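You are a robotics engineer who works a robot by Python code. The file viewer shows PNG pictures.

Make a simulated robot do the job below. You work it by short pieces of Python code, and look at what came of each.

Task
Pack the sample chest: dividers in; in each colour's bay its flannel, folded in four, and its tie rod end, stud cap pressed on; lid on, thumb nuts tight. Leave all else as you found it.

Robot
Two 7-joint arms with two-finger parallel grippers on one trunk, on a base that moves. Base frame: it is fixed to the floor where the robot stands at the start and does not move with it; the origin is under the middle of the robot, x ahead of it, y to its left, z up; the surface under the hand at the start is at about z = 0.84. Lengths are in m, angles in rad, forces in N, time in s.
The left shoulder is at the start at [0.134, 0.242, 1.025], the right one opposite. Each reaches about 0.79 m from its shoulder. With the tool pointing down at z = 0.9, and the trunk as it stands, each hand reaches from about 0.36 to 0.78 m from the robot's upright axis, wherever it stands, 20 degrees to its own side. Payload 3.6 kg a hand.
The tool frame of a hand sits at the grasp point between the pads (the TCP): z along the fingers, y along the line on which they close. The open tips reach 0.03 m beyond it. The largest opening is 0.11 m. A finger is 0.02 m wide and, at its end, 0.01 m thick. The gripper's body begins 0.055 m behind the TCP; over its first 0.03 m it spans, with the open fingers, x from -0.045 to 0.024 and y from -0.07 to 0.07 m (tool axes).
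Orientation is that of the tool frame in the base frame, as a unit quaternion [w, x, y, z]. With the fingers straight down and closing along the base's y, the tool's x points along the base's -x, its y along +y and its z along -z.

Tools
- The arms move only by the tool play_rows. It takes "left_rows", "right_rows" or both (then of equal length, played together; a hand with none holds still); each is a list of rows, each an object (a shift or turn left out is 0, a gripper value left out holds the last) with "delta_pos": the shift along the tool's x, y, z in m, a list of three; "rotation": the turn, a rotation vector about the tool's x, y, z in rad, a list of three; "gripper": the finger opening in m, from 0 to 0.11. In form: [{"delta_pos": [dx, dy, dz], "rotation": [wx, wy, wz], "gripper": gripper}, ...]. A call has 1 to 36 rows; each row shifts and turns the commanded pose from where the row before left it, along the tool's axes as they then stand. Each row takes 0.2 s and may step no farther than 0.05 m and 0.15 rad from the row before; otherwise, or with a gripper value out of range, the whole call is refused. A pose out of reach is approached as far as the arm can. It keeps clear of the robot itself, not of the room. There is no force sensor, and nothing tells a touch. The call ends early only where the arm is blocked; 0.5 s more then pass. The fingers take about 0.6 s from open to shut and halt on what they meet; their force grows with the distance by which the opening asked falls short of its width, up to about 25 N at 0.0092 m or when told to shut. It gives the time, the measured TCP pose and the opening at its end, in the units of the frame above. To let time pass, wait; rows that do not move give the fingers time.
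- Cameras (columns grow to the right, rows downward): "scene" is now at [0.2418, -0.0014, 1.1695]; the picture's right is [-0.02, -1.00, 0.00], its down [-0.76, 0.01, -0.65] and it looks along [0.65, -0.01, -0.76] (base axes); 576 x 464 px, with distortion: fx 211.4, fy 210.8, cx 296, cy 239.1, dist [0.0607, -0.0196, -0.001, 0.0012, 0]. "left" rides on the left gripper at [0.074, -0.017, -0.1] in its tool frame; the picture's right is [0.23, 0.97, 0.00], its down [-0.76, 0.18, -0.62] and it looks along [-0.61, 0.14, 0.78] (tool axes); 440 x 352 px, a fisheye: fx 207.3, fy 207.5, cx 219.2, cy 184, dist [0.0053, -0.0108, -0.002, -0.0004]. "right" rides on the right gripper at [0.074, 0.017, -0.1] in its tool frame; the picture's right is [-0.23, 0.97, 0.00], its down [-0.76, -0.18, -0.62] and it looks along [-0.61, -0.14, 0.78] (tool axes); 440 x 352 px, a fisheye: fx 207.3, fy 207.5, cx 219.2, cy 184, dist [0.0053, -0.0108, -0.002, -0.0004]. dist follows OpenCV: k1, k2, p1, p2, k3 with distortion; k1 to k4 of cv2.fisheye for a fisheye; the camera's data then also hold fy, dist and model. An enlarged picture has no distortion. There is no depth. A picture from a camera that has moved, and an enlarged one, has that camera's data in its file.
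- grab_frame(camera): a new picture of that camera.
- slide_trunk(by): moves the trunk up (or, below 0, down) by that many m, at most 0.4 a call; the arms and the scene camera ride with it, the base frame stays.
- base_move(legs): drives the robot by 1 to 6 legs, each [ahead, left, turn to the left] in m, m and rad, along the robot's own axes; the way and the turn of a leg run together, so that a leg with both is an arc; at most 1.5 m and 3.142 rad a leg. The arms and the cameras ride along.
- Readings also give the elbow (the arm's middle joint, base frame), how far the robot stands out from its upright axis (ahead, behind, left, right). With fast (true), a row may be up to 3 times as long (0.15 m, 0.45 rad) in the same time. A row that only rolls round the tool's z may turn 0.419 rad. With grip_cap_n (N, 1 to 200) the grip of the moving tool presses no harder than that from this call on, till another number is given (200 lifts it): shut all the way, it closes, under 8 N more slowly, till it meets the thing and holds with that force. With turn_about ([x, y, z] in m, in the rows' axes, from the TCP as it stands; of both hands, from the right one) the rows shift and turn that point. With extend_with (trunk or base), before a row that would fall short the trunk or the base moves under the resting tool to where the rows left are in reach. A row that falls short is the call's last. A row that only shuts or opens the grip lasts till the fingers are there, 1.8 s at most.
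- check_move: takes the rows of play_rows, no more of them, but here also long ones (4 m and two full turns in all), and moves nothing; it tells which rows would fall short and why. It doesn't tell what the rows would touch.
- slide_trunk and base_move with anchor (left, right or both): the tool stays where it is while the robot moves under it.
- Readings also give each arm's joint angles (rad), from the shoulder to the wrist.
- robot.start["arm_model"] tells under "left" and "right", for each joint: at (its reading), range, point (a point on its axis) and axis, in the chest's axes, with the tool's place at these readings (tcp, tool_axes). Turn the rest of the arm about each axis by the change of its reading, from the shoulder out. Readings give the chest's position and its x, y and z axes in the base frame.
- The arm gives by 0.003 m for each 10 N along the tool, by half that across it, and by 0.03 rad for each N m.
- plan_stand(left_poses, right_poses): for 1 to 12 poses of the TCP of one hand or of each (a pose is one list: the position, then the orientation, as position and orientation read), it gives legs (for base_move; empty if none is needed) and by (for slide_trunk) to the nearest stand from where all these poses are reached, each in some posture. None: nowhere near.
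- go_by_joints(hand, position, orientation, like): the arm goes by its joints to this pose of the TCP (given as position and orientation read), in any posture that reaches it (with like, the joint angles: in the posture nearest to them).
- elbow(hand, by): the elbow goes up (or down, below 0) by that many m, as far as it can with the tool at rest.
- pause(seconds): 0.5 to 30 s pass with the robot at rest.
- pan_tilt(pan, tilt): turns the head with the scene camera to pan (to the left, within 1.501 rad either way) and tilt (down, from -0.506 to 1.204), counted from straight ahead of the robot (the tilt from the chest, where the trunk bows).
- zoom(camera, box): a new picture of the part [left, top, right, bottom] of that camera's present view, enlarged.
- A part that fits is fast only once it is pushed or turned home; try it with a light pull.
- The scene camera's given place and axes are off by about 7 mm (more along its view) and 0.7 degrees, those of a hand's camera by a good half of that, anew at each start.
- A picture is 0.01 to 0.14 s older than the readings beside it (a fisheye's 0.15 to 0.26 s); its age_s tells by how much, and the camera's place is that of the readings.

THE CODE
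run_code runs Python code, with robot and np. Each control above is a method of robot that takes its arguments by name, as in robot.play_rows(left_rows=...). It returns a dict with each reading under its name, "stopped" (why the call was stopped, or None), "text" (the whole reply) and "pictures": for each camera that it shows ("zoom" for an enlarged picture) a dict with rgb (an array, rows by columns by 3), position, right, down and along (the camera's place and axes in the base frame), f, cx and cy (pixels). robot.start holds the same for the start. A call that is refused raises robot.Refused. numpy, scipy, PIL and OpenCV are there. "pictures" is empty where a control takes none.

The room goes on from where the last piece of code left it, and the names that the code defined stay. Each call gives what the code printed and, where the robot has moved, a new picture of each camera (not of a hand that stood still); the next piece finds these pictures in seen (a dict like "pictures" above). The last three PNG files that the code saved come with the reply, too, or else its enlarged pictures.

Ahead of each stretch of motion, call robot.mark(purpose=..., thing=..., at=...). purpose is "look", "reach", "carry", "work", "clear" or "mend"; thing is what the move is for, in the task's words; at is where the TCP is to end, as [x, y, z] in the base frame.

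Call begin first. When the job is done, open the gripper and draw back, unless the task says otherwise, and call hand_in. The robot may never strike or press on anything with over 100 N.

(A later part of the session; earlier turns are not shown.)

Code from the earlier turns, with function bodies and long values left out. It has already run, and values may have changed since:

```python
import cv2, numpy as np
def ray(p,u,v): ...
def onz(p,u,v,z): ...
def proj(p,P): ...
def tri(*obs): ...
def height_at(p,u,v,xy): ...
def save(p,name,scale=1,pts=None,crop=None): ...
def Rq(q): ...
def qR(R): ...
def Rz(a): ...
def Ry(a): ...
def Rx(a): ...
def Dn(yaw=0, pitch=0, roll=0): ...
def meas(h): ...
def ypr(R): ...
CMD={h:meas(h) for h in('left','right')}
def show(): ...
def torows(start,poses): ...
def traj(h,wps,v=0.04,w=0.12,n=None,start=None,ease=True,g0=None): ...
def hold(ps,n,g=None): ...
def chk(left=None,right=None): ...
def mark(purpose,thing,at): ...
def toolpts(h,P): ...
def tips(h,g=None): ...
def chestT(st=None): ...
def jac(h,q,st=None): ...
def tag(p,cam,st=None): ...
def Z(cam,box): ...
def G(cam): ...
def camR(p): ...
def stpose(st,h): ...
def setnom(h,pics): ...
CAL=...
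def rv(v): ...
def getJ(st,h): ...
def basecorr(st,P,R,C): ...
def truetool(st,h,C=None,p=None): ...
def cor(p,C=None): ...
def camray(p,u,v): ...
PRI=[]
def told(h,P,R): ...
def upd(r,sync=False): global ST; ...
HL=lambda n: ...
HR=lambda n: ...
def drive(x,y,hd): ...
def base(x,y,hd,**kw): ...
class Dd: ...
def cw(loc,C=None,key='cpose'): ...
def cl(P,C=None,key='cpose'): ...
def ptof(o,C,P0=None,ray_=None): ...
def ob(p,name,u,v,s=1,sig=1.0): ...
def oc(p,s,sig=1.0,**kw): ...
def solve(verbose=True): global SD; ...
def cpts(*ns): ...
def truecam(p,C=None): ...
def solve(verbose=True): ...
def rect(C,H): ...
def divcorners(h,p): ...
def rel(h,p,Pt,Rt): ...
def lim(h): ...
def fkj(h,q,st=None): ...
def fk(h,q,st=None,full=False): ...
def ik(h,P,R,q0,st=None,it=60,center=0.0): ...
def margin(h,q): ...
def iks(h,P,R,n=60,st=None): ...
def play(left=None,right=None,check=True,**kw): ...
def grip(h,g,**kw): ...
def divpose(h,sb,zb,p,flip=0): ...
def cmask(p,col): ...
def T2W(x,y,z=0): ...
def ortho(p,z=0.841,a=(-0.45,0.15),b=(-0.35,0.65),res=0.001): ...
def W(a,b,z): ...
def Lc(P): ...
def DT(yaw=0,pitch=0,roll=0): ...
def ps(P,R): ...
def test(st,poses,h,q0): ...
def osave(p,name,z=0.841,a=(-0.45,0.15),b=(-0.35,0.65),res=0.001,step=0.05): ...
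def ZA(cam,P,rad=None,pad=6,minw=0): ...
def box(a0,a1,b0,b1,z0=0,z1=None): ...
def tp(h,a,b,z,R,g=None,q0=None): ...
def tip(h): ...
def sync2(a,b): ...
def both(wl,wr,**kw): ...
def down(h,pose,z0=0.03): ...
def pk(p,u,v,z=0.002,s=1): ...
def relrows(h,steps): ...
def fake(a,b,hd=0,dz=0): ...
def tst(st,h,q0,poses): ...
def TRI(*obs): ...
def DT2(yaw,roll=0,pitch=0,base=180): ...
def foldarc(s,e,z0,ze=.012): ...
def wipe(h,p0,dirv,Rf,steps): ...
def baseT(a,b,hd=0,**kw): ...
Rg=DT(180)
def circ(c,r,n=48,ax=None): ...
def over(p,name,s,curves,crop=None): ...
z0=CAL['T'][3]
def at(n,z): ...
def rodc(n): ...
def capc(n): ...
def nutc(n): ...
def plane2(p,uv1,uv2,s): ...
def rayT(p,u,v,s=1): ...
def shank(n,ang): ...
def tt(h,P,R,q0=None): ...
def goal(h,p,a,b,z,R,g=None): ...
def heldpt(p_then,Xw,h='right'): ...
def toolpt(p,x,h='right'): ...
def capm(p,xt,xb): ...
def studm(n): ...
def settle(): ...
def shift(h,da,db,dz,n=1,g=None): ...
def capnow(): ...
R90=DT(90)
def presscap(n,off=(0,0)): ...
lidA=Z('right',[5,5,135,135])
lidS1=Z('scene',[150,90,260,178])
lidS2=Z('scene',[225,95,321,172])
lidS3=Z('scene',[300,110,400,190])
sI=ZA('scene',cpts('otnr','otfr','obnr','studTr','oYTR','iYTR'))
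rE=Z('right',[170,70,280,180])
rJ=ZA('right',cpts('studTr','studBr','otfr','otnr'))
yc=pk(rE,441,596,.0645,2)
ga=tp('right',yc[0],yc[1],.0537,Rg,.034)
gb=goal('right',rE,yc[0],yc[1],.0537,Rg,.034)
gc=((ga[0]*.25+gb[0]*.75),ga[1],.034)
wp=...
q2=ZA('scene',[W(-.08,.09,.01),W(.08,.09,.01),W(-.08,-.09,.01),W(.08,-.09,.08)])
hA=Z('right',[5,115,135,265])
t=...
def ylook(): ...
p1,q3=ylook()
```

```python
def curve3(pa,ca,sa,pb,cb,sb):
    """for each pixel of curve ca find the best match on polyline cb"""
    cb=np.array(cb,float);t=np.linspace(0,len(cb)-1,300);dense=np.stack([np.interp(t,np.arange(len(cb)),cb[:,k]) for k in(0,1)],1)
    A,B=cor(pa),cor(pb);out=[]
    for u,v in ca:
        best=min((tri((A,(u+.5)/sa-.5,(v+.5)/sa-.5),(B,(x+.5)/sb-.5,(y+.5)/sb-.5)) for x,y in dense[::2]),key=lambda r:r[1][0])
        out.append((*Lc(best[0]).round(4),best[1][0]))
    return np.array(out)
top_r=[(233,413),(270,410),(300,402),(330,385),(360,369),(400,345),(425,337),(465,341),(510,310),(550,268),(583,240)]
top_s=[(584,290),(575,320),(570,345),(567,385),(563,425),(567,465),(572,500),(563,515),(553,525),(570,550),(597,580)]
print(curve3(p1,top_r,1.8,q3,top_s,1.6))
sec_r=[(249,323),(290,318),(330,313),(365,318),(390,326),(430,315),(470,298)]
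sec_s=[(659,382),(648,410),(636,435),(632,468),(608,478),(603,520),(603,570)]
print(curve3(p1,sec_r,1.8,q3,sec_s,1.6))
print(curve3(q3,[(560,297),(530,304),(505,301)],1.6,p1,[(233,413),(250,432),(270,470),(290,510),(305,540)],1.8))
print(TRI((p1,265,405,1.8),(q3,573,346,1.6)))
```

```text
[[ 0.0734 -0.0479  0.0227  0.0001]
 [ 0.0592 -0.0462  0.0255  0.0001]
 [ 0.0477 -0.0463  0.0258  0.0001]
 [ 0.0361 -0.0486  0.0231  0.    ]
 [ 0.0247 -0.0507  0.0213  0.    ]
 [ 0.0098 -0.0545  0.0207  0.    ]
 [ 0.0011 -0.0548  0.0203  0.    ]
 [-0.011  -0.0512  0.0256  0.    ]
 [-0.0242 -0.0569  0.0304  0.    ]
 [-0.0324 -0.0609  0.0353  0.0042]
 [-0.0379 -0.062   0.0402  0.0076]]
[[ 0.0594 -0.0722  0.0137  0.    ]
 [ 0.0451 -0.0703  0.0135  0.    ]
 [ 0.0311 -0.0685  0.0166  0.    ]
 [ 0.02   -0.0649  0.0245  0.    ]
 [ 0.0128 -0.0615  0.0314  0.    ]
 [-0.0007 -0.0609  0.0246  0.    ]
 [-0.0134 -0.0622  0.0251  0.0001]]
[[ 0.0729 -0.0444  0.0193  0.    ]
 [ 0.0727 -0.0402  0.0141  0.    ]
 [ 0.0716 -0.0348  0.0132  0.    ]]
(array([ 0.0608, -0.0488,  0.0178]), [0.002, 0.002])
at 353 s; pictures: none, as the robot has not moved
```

```python
mark('carry','yellow tie rod end',list(W(-.03,.029,.098)))
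wp=[tp('right',.035,0,.084,DT(92)),tp('right',.003,.017,.092,DT(135)),tp('right',-.028,.029,.087,DT(178)),tp('right',-.03,.03,.075,Rg)]
t=traj('right',wp,v=.02,w=.14)+[tp('right',-.03,.03,z,Rg) for z in(.07,.067)]
r=play(right=t);show();print(tip('right'))
mark('clear','yellow tie rod end',list(W(-.03,.029,.125)))
t=[(CMD['right'][0],CMD['right'][1],g) for g in(.02,.032,.032)]
r=play(right=t)
mark('mend','yellow flannel',list(W(.06,-.045,.046)))
wp=[tp('right',-.029,.029,.092,Rg,.032),tp('right',.02,-.01,.095,Rg,.028),tp('right',.056,-.042,.06,Rg,.024),tp('right',.06,-.045,.04,Rg,.024)]
r=play(right=traj('right',wp,v=.025));settle();show();print(tip('right'))
p1=Z('right',[130,60,330,230]);osave(p1,'b.png',z0+.02,(-.1,.1),(-.1,.1),0.0003);save(p1,'a.png',2)
q3=Z('scene',[405,185,495,255]);save(q3,'c.png',1.6)
```

```text
left [0.1455 1.0432 1.0403] ypr [-54.7  -0.    0.3] open 0.0298 cmd-meas [-0.0004  0.001  -0.0004] q [1.904, 1.154, -1.576, 2.225, 2.393, -2.023, 0.18]
right [0.5617 0.6142 0.934 ] ypr [-175.     0.2    0.4] open 0.0161 cmd-meas [-0.0001  0.0004 -0.0001] q [1.456, 1.03, -1.382, 1.819, -2.328, 1.908, 0.689]
t 356.3 base [-0.0101, 0.592, 0.616] trunk [-0.291, 0.472] stopped None
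[-0.0299  0.0296  0.0671]
left [0.1454 1.0432 1.0404] ypr [-54.7  -0.    0.3] open 0.0298 cmd-meas [-0.0003  0.001  -0.0005] q [1.904, 1.154, -1.576, 2.225, 2.393, -2.023, 0.18]
right [0.6574 0.5475 0.907 ] ypr [-174.4    0.1    0.6] open 0.0236 cmd-meas [ 0.0006  0.0009 -0.0002] q [1.429, 1.072, -1.395, 1.457, -2.262, 1.784, 0.346]
t 359.8 base [-0.0101, 0.592, 0.616] trunk [-0.291, 0.472] stopped None
[ 0.0594 -0.0458  0.0401]
at 360 s; pictures: scene, right, b.png, a.png, c.png
```

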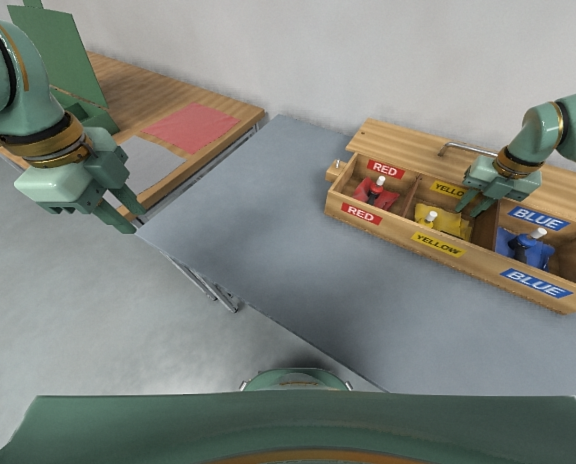

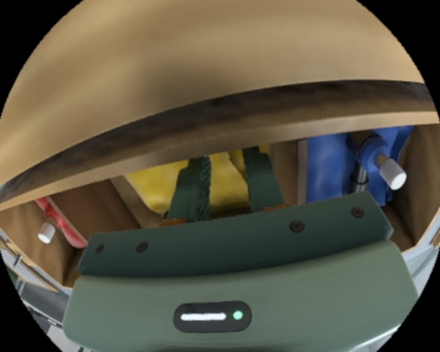

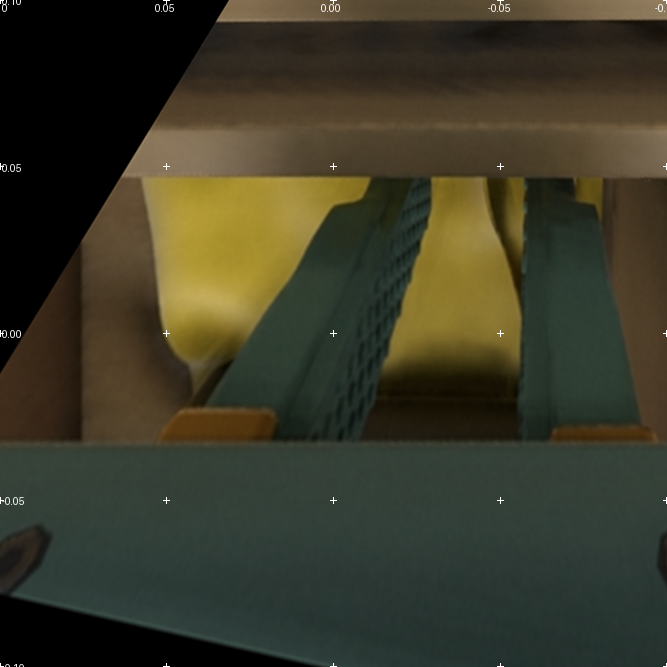

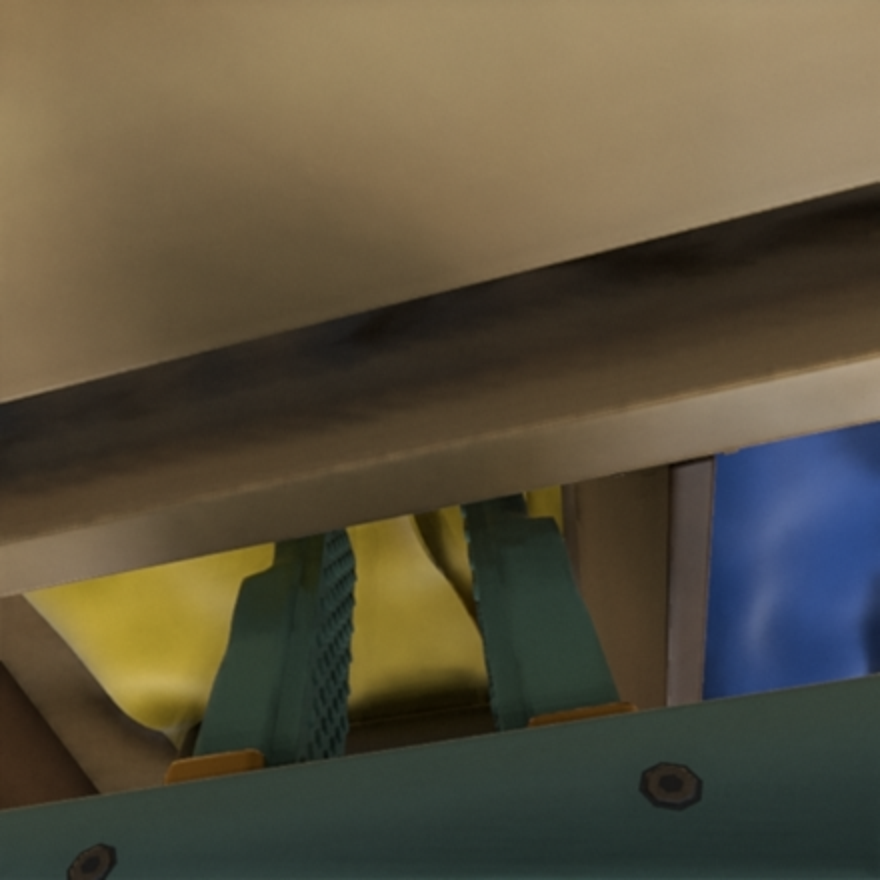

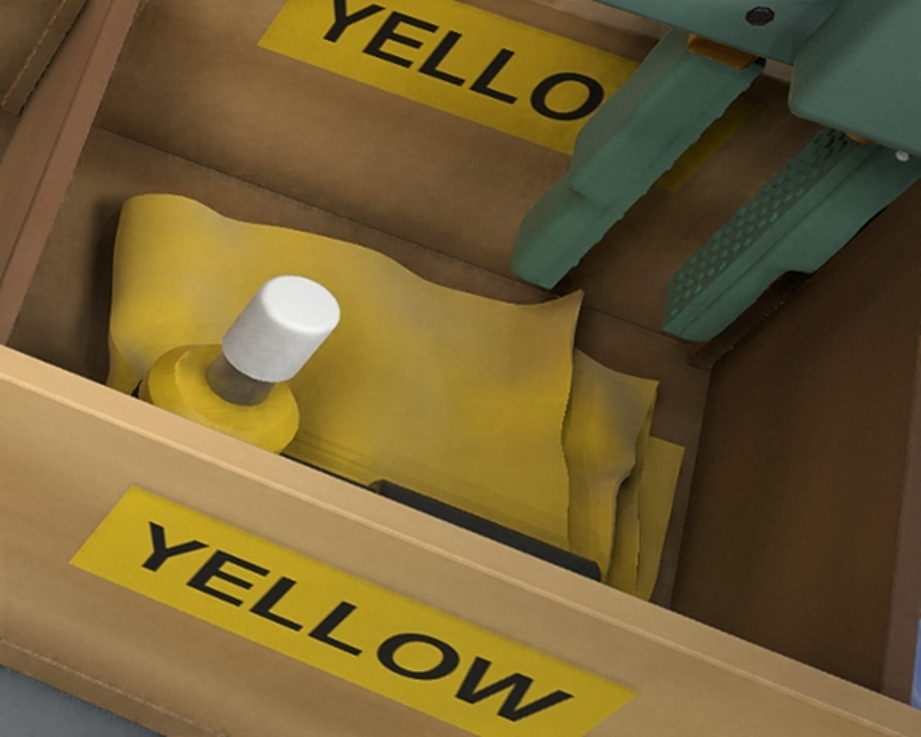

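```python
gp=tp('right',.058,-.0445,.016,Rg,.024)
r=play(right=[(gp[0]+[0,0,z],gp[1],.024) for z in(.012,.003,0)]+[(gp[0],gp[1],g) for g in(.012,0,0)]);show();print(tip('right'))
q3=Z('scene',[425,190,495,245]);save(q3,'c.png',1.6)
```

```text
left [0.1454 1.0431 1.0404] ypr [-54.7  -0.    0.3] open 0.0298 cmd-meas [-0.0003  0.0011 -0.0005] q [1.904, 1.154, -1.576, 2.225, 2.393, -2.023, 0.18]
right [0.6554 0.5485 0.8832] ypr [-174.4    0.3    0.6] open 0.0019 cmd-meas [ 0.0004  0.0002 -0.0003] q [1.377, 1.056, -1.391, 1.44, -2.257, 1.724, 0.37]
t 362.1 base [-0.0101, 0.592, 0.616] trunk [-0.291, 0.472] stopped None
[ 0.0576 -0.0447  0.0163]
at 362 s; pictures: scene, right, c.png
```

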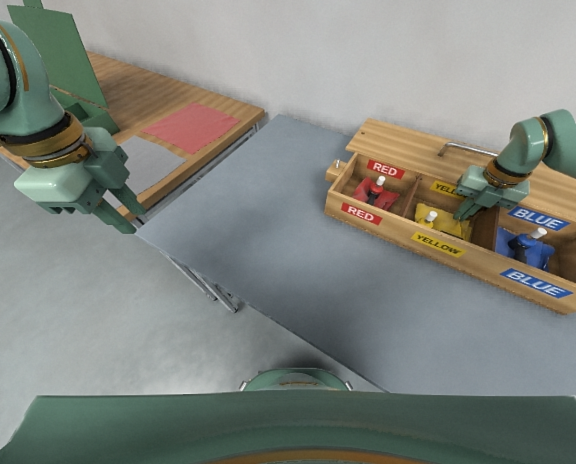

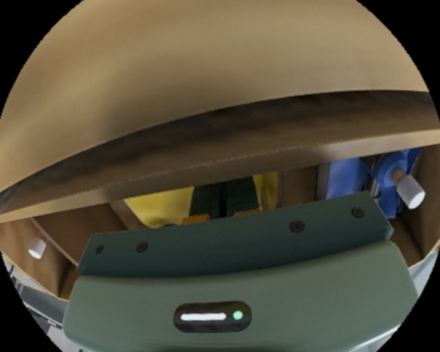

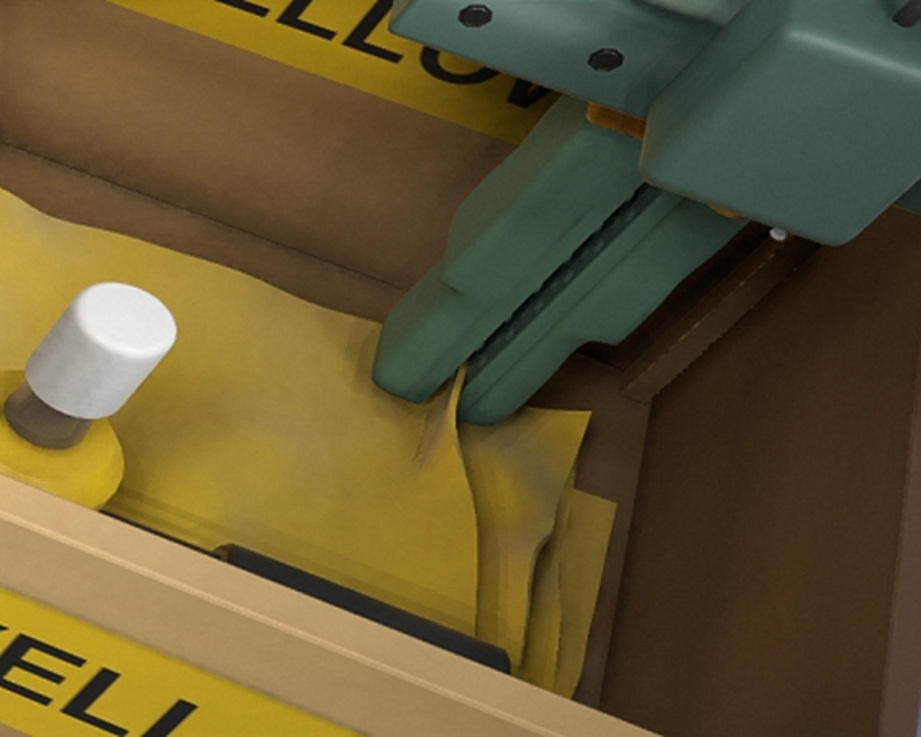

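```python
wp=[tp('right',.056,-.047,.0195,DT(180,0,-2)),tp('right',.051,-.056,.021,DT(180,0,-7)),tp('right',.047,-.0645,.0185,DT(180,0,-10))]
r=play(right=traj('right',wp,v=.007,w=.06));settle();show();print(tip('right'))
q3=Z('scene',[405,185,495,255]);save(q3,'c.png',1.8)
p1=Z('right',[110,100,330,240]);save(p1,'a.png',1.6)
```

```text
left [0.1454 1.0432 1.0404] ypr [-54.7  -0.    0.3] open 0.0298 cmd-meas [-0.0003  0.001  -0.0005] q [1.904, 1.154, -1.576, 2.225, 2.393, -2.023, 0.18]
right [0.646  0.5322 0.8852] ypr [-174.5    0.1   10.1] open 0.0019 cmd-meas [ 0.0004  0.0005 -0.    ] q [1.442, 1.045, -1.492, 1.485, -2.391, 1.868, 0.384]
t 364.1 base [-0.0101, 0.592, 0.616] trunk [-0.291, 0.472] stopped None
[ 0.0466 -0.0648  0.0185]
at 364 s; pictures: scene, right, c.png, a.png
```

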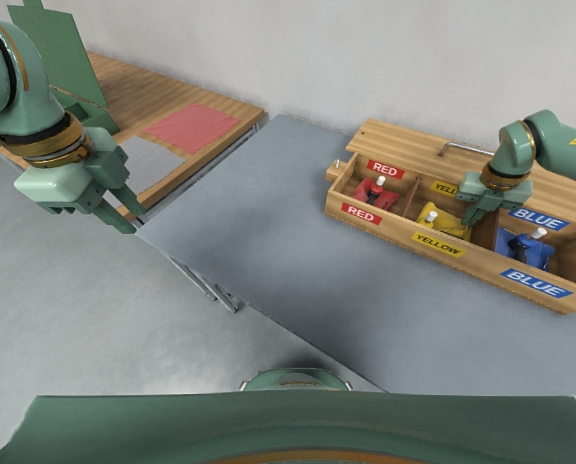

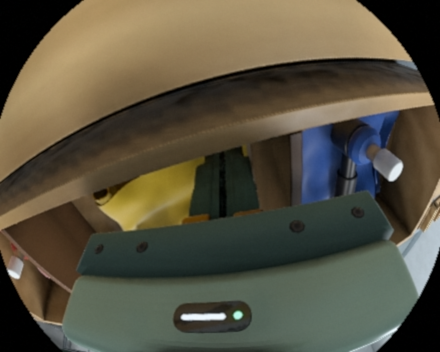

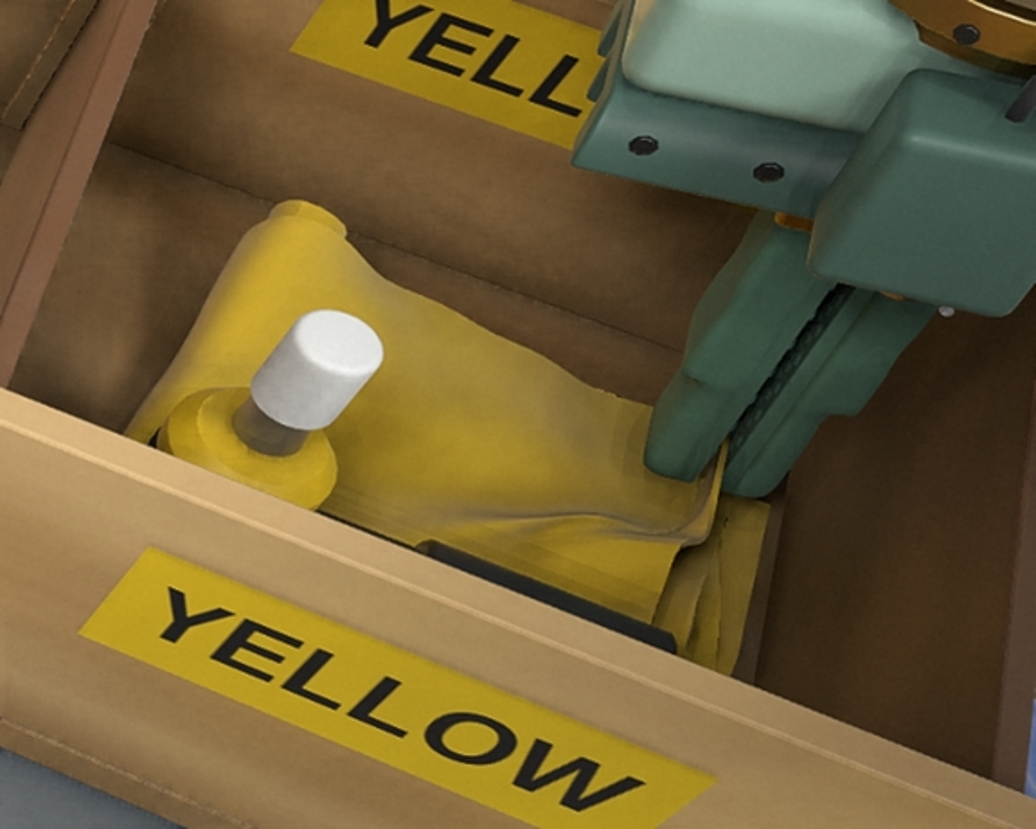

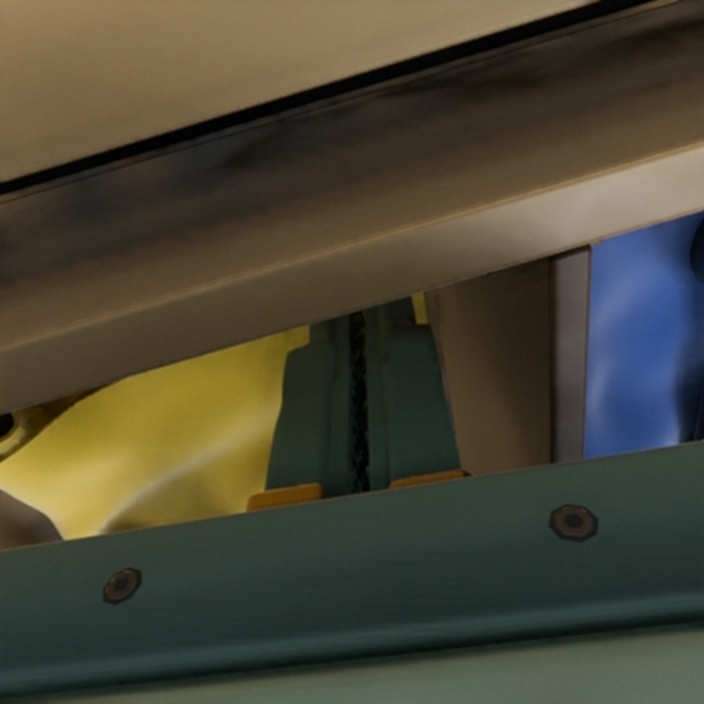

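```python
Rr=DT(180,0,-10)
t=[tp('right',.047,-.0655,.0175,Rr,g) for g in(.006,.009,.009)]
t+=traj('right',[tp('right',.047,-.063,.035,Rr,.009),tp('right',.04,-.045,.075,DT(172,0,-4),.02),tp('right',.035,-.03,.115,DT(140),.035)],start=t[-1][:2],g0=.009,v=.022,w=.13)
r=play(right=t);settle();show();print(tip('right'))
q3=Z('scene',[405,185,495,255]);save(q3,'c.png',1.8)
p1=ZA('right',[W(-.08,-.085,.01),W(.08,-.085,.01),W(-.08,.08,.01),W(.08,.08,.01)]);save(p1,'a.png',2);osave(p1,'b.png',z0+.016,(-.1,.1),(-.1,.1),0.0003)
```

```text
left [0.1454 1.0432 1.0404] ypr [-54.7  -0.    0.3] open 0.0298 cmd-meas [-0.0003  0.001  -0.0005] q [1.904, 1.154, -1.576, 2.225, 2.395, -2.023, 0.18]
right [0.6321 0.56   0.9814] ypr [145.2  -0.2   0.5] open 0.0347 cmd-meas [0.     0.0013 0.0004] q [1.515, 1.101, -1.295, 1.607, -2.356, 2.053, 1.023]
t 368.2 base [-0.0101, 0.592, 0.616] trunk [-0.291, 0.472] stopped None
[ 0.0349 -0.0313  0.1146]
at 368 s; pictures: scene, right, c.png, a.png, b.png
```

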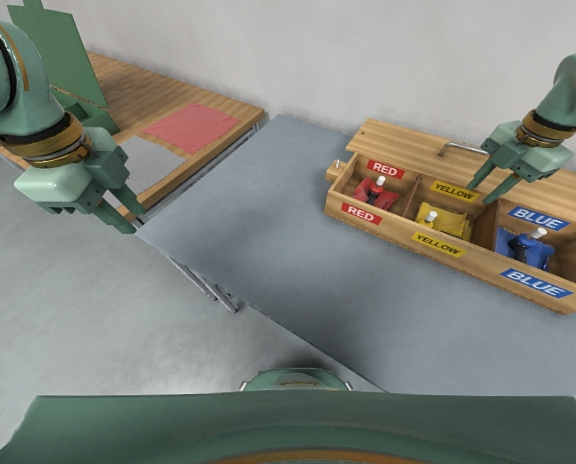

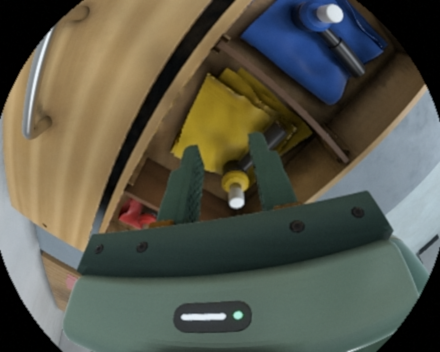

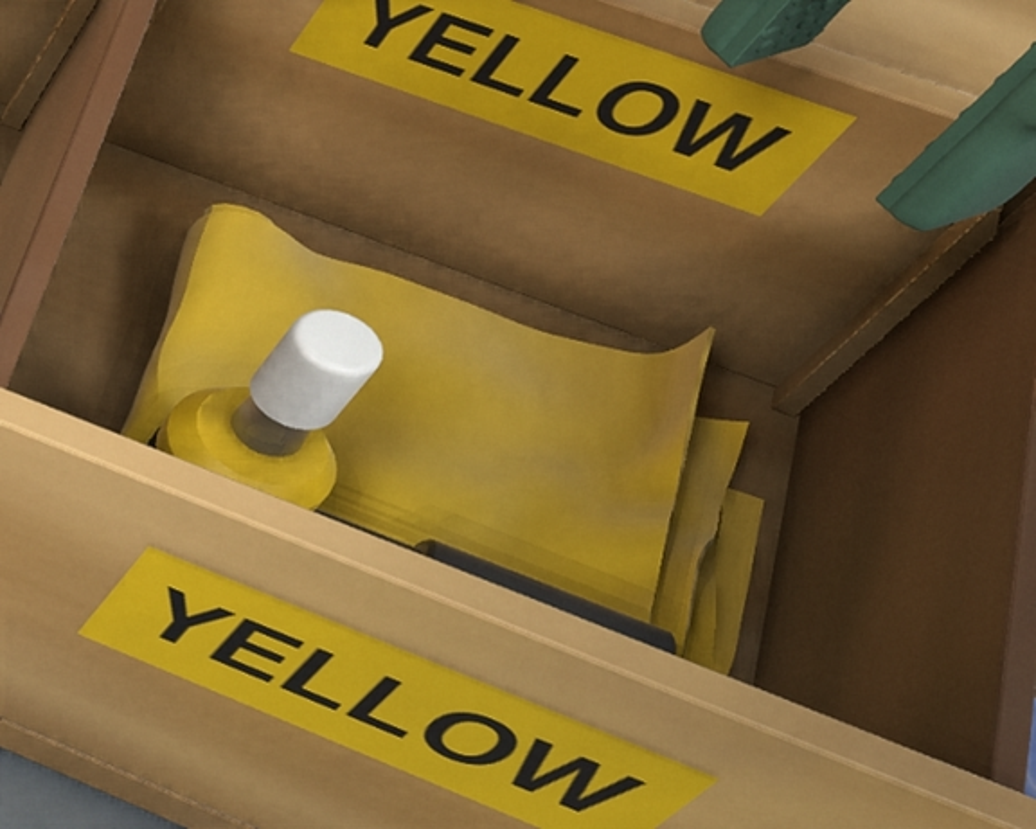

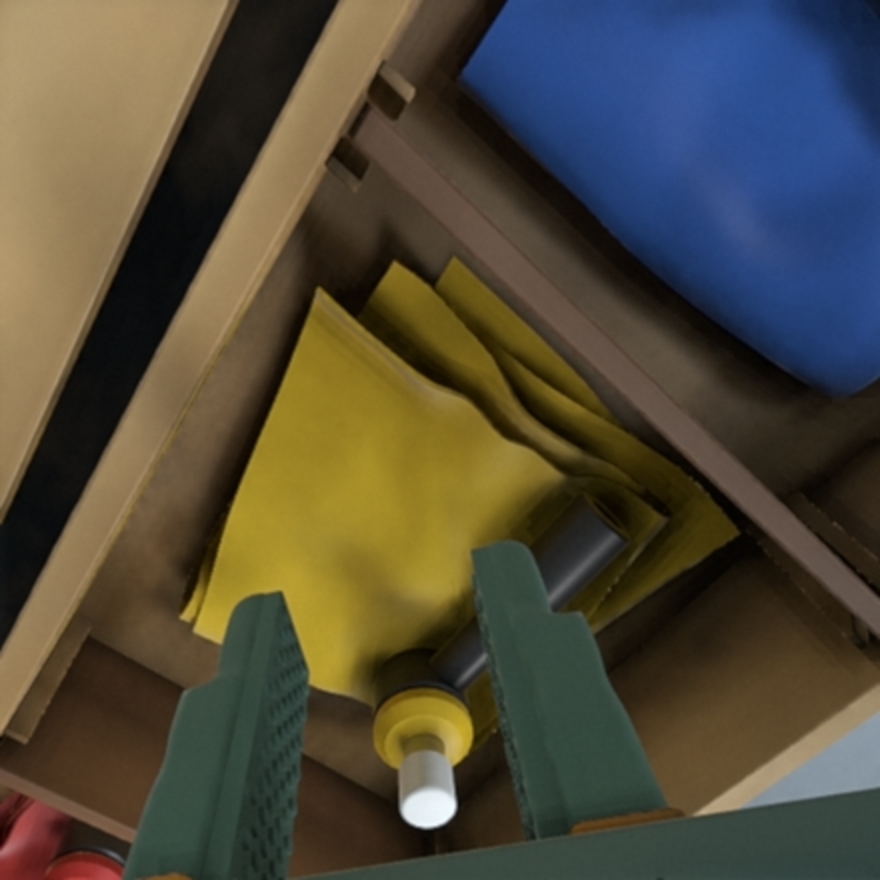

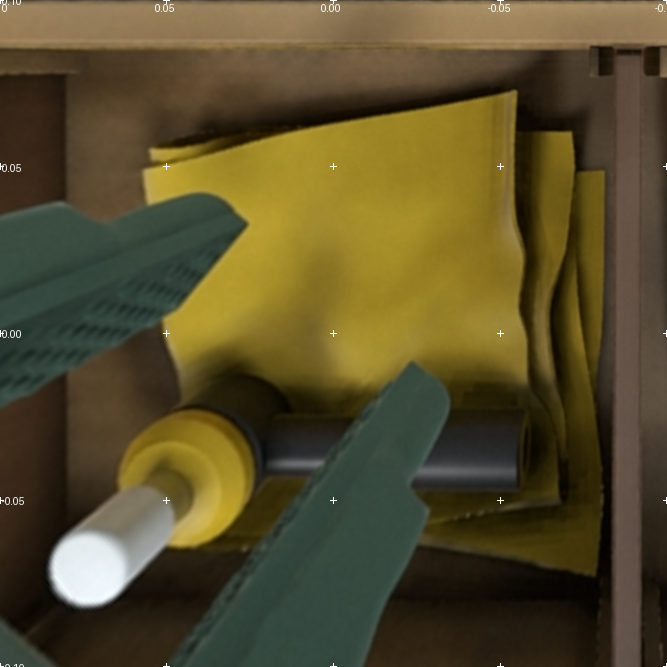

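```python
print(TRI((p1,318,287,2),(q3,712,326,1.8)),TRI((p1,395,261,2),(q3,749,422,1.8)),TRI((p1,456,256,2),(q3,764,498,1.8)))
L1=Z('scene',[325,110,415,182]);save(L1,'a.png',2)
L2=Z('scene',[425,125,515,197]);save(L2,'b.png',2)
L3=ZA('right',[W(.2,.075,.078),W(.2,-.075,.078),W(.2,.07,.125),W(.2,-.07,.125),W(.2,.29,.078)],pad=10);save(L3,'c.png',2.4)
```

```text
(array([ 0.0735, -0.0563,  0.0285]), [0.0003, 0.0003]) (array([ 0.0605, -0.0715,  0.0184]), [0.0, 0.0]) (array([ 0.0478, -0.081 ,  0.0109]), [0.0004, 0.0004])
at 368 s; pictures: a.png, b.png, c.png
```

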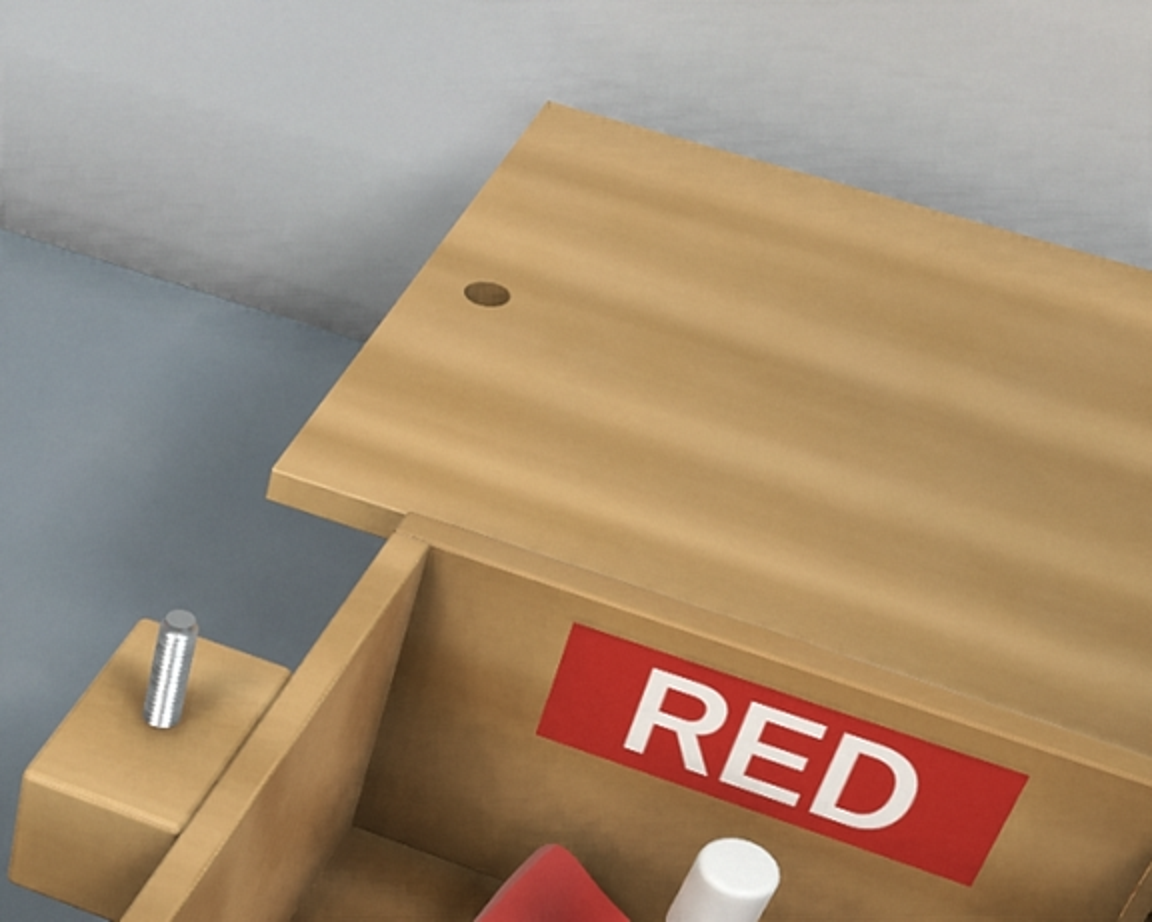

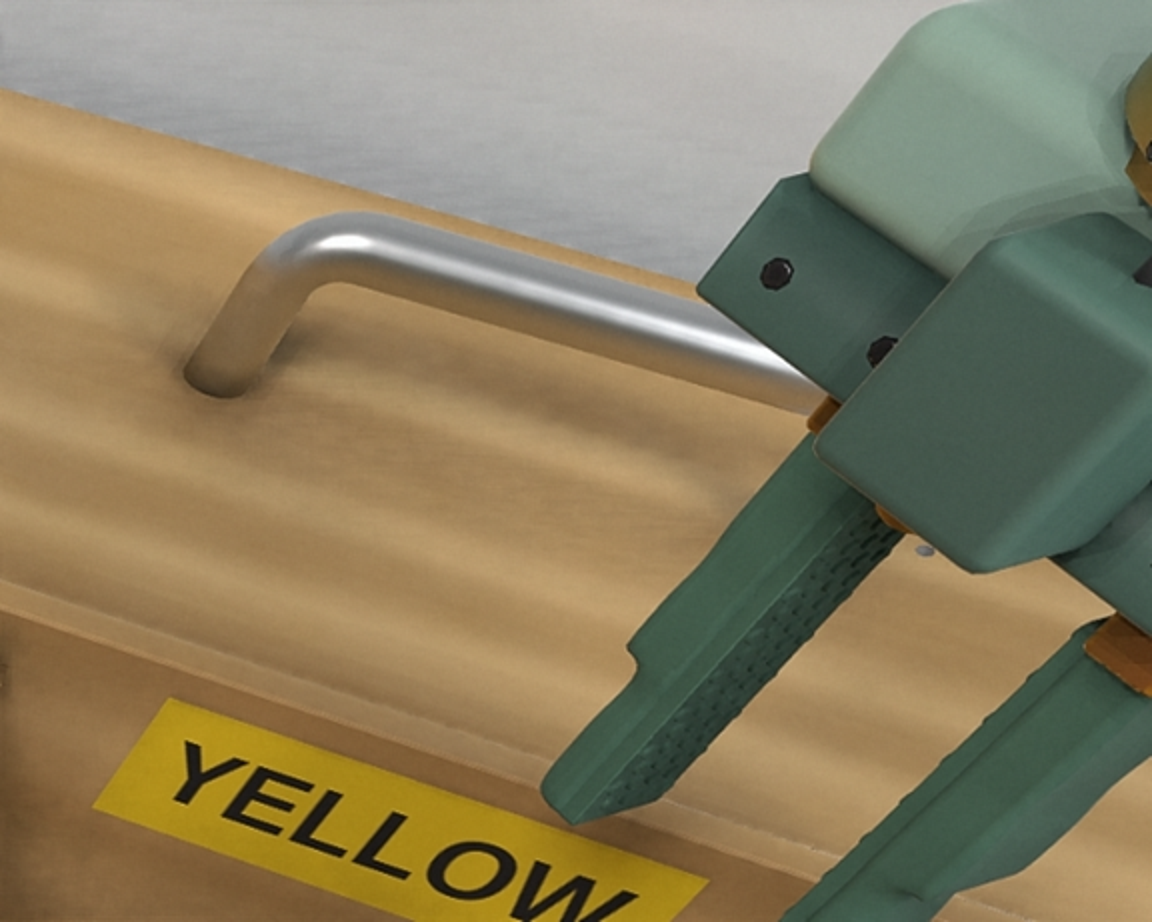

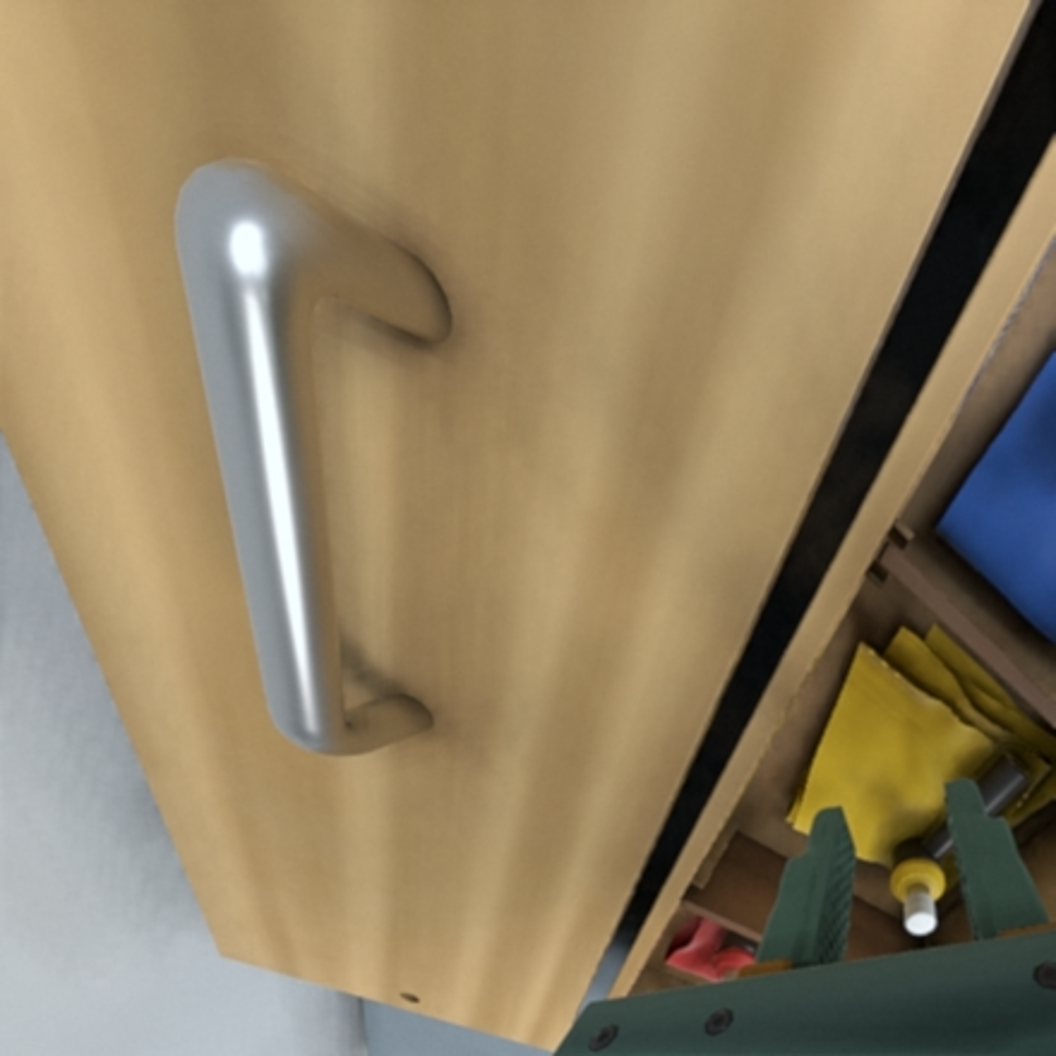

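```python
Rr=DT(180,0,-5)
mark('mend','yellow flannel',list(W(.062,-.065,.043)))
wp=[tp('right',.05,-.03,.07,DT(170,0,-3),.01),tp('right',.062,-.034,.028,Rr,0)]
t=traj('right',wp,v=.025,w=.13,ease=True)
t+=[tp('right',a_,b_,z,Rr,0) for a_,b_,z in((.0625,-.040,.021),(.0625,-.048,.0185),(.0625,-.056,.017),(.062,-.0635,.016),(.062,-.0655,.0135),(.062,-.0655,.012),(.062,-.0655,.012))]
r=play(right=t);show();print(tip('right'))
t=traj('right',[tp('right',.062,-.064,.035,Rr,0),tp('right',.06,-.05,.085,DT(170,0,-2),.015),tp('right',.075,-.03,.135,DT(135,6),.04)],v=.025,w=.13)
r=play(right=t);settle();show();print(tip('right'))
q3=Z('scene',[405,185,495,255]);save(q3,'c.png',1.8)
p1=ZA('right',[W(-.08,-.085,.01),W(.08,-.085,.01),W(-.08,.08,.01),W(.08,.08,.01)]);save(p1,'a.png',2)
```

```text
left [0.145  1.0431 1.0404] ypr [-54.6   0.1   0.3] open 0.0298 cmd-meas [ 0.0001  0.0011 -0.0005] q [1.904, 1.154, -1.576, 2.225, 2.393, -2.023, 0.18]
right [0.6606 0.5303 0.8812] ypr [-174.9    0.3    5. ] open 0.0 cmd-meas [ 0.001   0.0004 -0.0023] q [1.395, 1.058, -1.424, 1.415, -2.313, 1.778, 0.339]
t 371.0 base [-0.0101, 0.592, 0.616] trunk [-0.291, 0.472] stopped None
[ 0.0609 -0.0656  0.0143]
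left [0.1455 1.0429 1.0405] ypr [-54.7  -0.1   0.4] open 0.0298 cmd-meas [-0.0004  0.0013 -0.0006] q [1.904, 1.154, -1.576, 2.225, 2.395, -2.023, 0.18]
right [0.6688 0.5632 1.0019] ypr [140.1  -4.3  -3.6] open 0.0397 cmd-meas [ 0.0002  0.0016 -0.0002] q [1.555, 1.063, -1.278, 1.515, -2.429, 2.037, 1.056]
t 374.0 base [-0.0101, 0.592, 0.616] trunk [-0.291, 0.472] stopped None
[ 0.0745 -0.0316  0.1352]
at 374 s; pictures: scene, right, c.png, a.png
```

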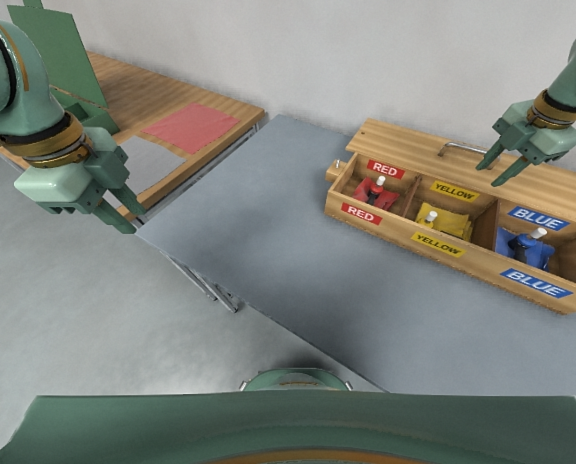

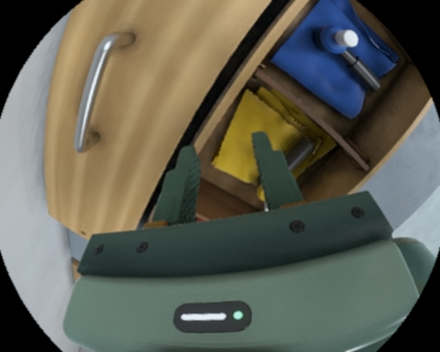

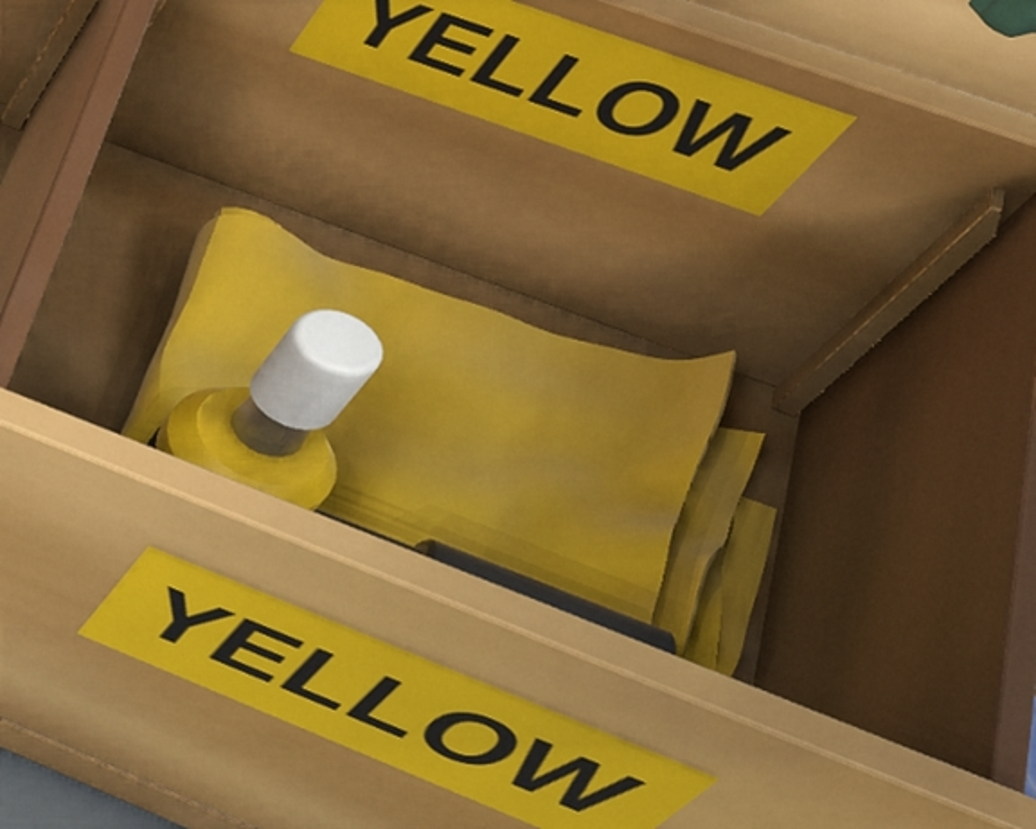

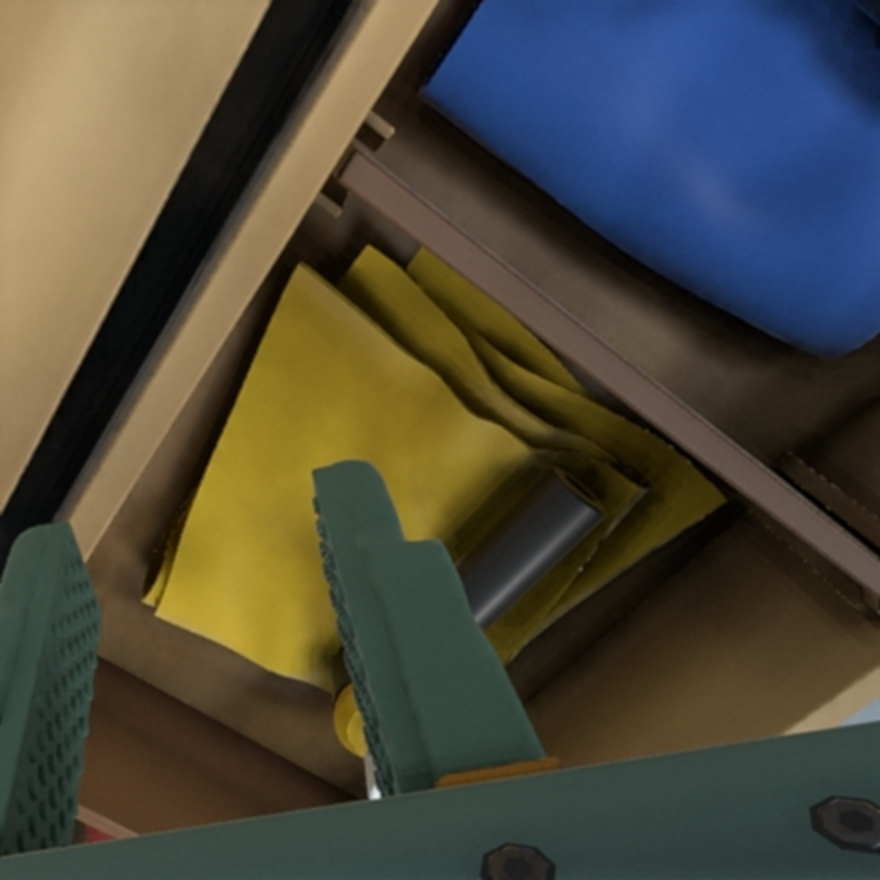

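```python
print(TRI((p1,299,263,2),(q3,735,351,1.8)),TRI((p1,369,243,2),(q3,765,434,1.8)))
for p_,s_,d in[(lidS1,2,dict(holeL=(323,341),lnl=(123,511),lfl=(393,185))),(lidS2,2,dict(footL=(296,411),footR=(739,452))),(lidS3,2,dict(holeR=(690,340),lnr=(768,570),lfr=(750,157))),
               (lidA,2,dict(holeR=(256,646),lnr=(493,397))),(L1,2,dict(holeL=(487,294),lnl=(273,469),lfl=(550,101))),(L2,2,dict(footL=(217,379))),(L3,2.4,dict(holeL=(409,997),lfl=(222,955))),(sI,2,dict(holeR=(1097,88)))]:
    for n,uv in d.items(): ob(p_,n,*uv,s_,1.5 if n[:4]=='foot' else 1)
oc(L1,2,studTl=(180,621),iRTL=(574,623),iRTR=(1029,776),iRBL=(537,734),iRBR=(971,886));oc(lidS3,2,studTr=(742,750),iBTR=(440,590),iBBR=(420,690),iBTL=(31,548));oc(lidS1,2,iRTL=(348,574),iRTR=(692,609),iRBR=(722,702))
LP=('holeL','holeR','lnl','lfl','lnr','lfr','footL','footR')
PRI.append(lambda C:np.array([C[n][2]-C['holeL'][2] for n in LP[1:]])/0.0002)
solve(['b5','cpose'])
for n in LP: print(n,Lc(CAL[n]),SD[n])
print('studs',Lc(cpts('studTl')[0]),Lc(cpts('studTr')[0]))
L4=ZA('right',[W(.2,.075,.078),W(.2,-.075,.078),W(.2,.07,.125),W(.2,-.07,.125)],pad=10)
def handle(zb,r=.0068,c=None):
    A,B=CAL['footL'],CAL['footR'];u=(A-B)/np.linalg.norm(A-B);up=np.array([0,0,zb])
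    return [circ(A,r,24),circ(B,r,24)]+[circ(B+(A-B)*f+up,r,30,u) for f in(.15,.5,.85)]
over(L4,'a.png',2,handle(.036));over(L2,'b.png',1.6,handle(.036))
```

```text
(array([ 0.0735, -0.0634,  0.0243]), [0.0001, 0.0001]) (array([ 0.0602, -0.0759,  0.0169]), [0.0003, 0.0003])
chi2 145.9 nobs 331 bad []
b5 [ 0.0001 -0.0023  0.0044] +- [0.0011 0.0013 0.0017]
cpose [0.596  0.5869 0.093  0.8402] +- [0.001  0.001  0.0017 0.001 ]
holeL [0.2008 0.2878 0.0779] [0.0021 0.0016 0.0013]
holeR [ 0.2028 -0.2882  0.0779] [0.0019 0.0013 0.0013]
lnl [0.1071 0.3052 0.0779] [0.002  0.0015 0.0013]
lfl [0.2939 0.3056 0.0779] [0.0023 0.0018 0.0013]
lnr [ 0.1087 -0.3063  0.0779] [0.0015 0.0012 0.0013]
lfr [ 0.2964 -0.3059  0.0779] [0.0026 0.0016 0.0013]
footL [0.2019 0.0598 0.0779] [0.0021 0.0015 0.0013]
footR [ 0.2024 -0.0603  0.0779] [0.0025 0.0016 0.0013]
studs [-0.0003  0.2873  0.1117] [-0.0006 -0.289   0.1117]
at 374 s; pictures: a.png, b.png
```

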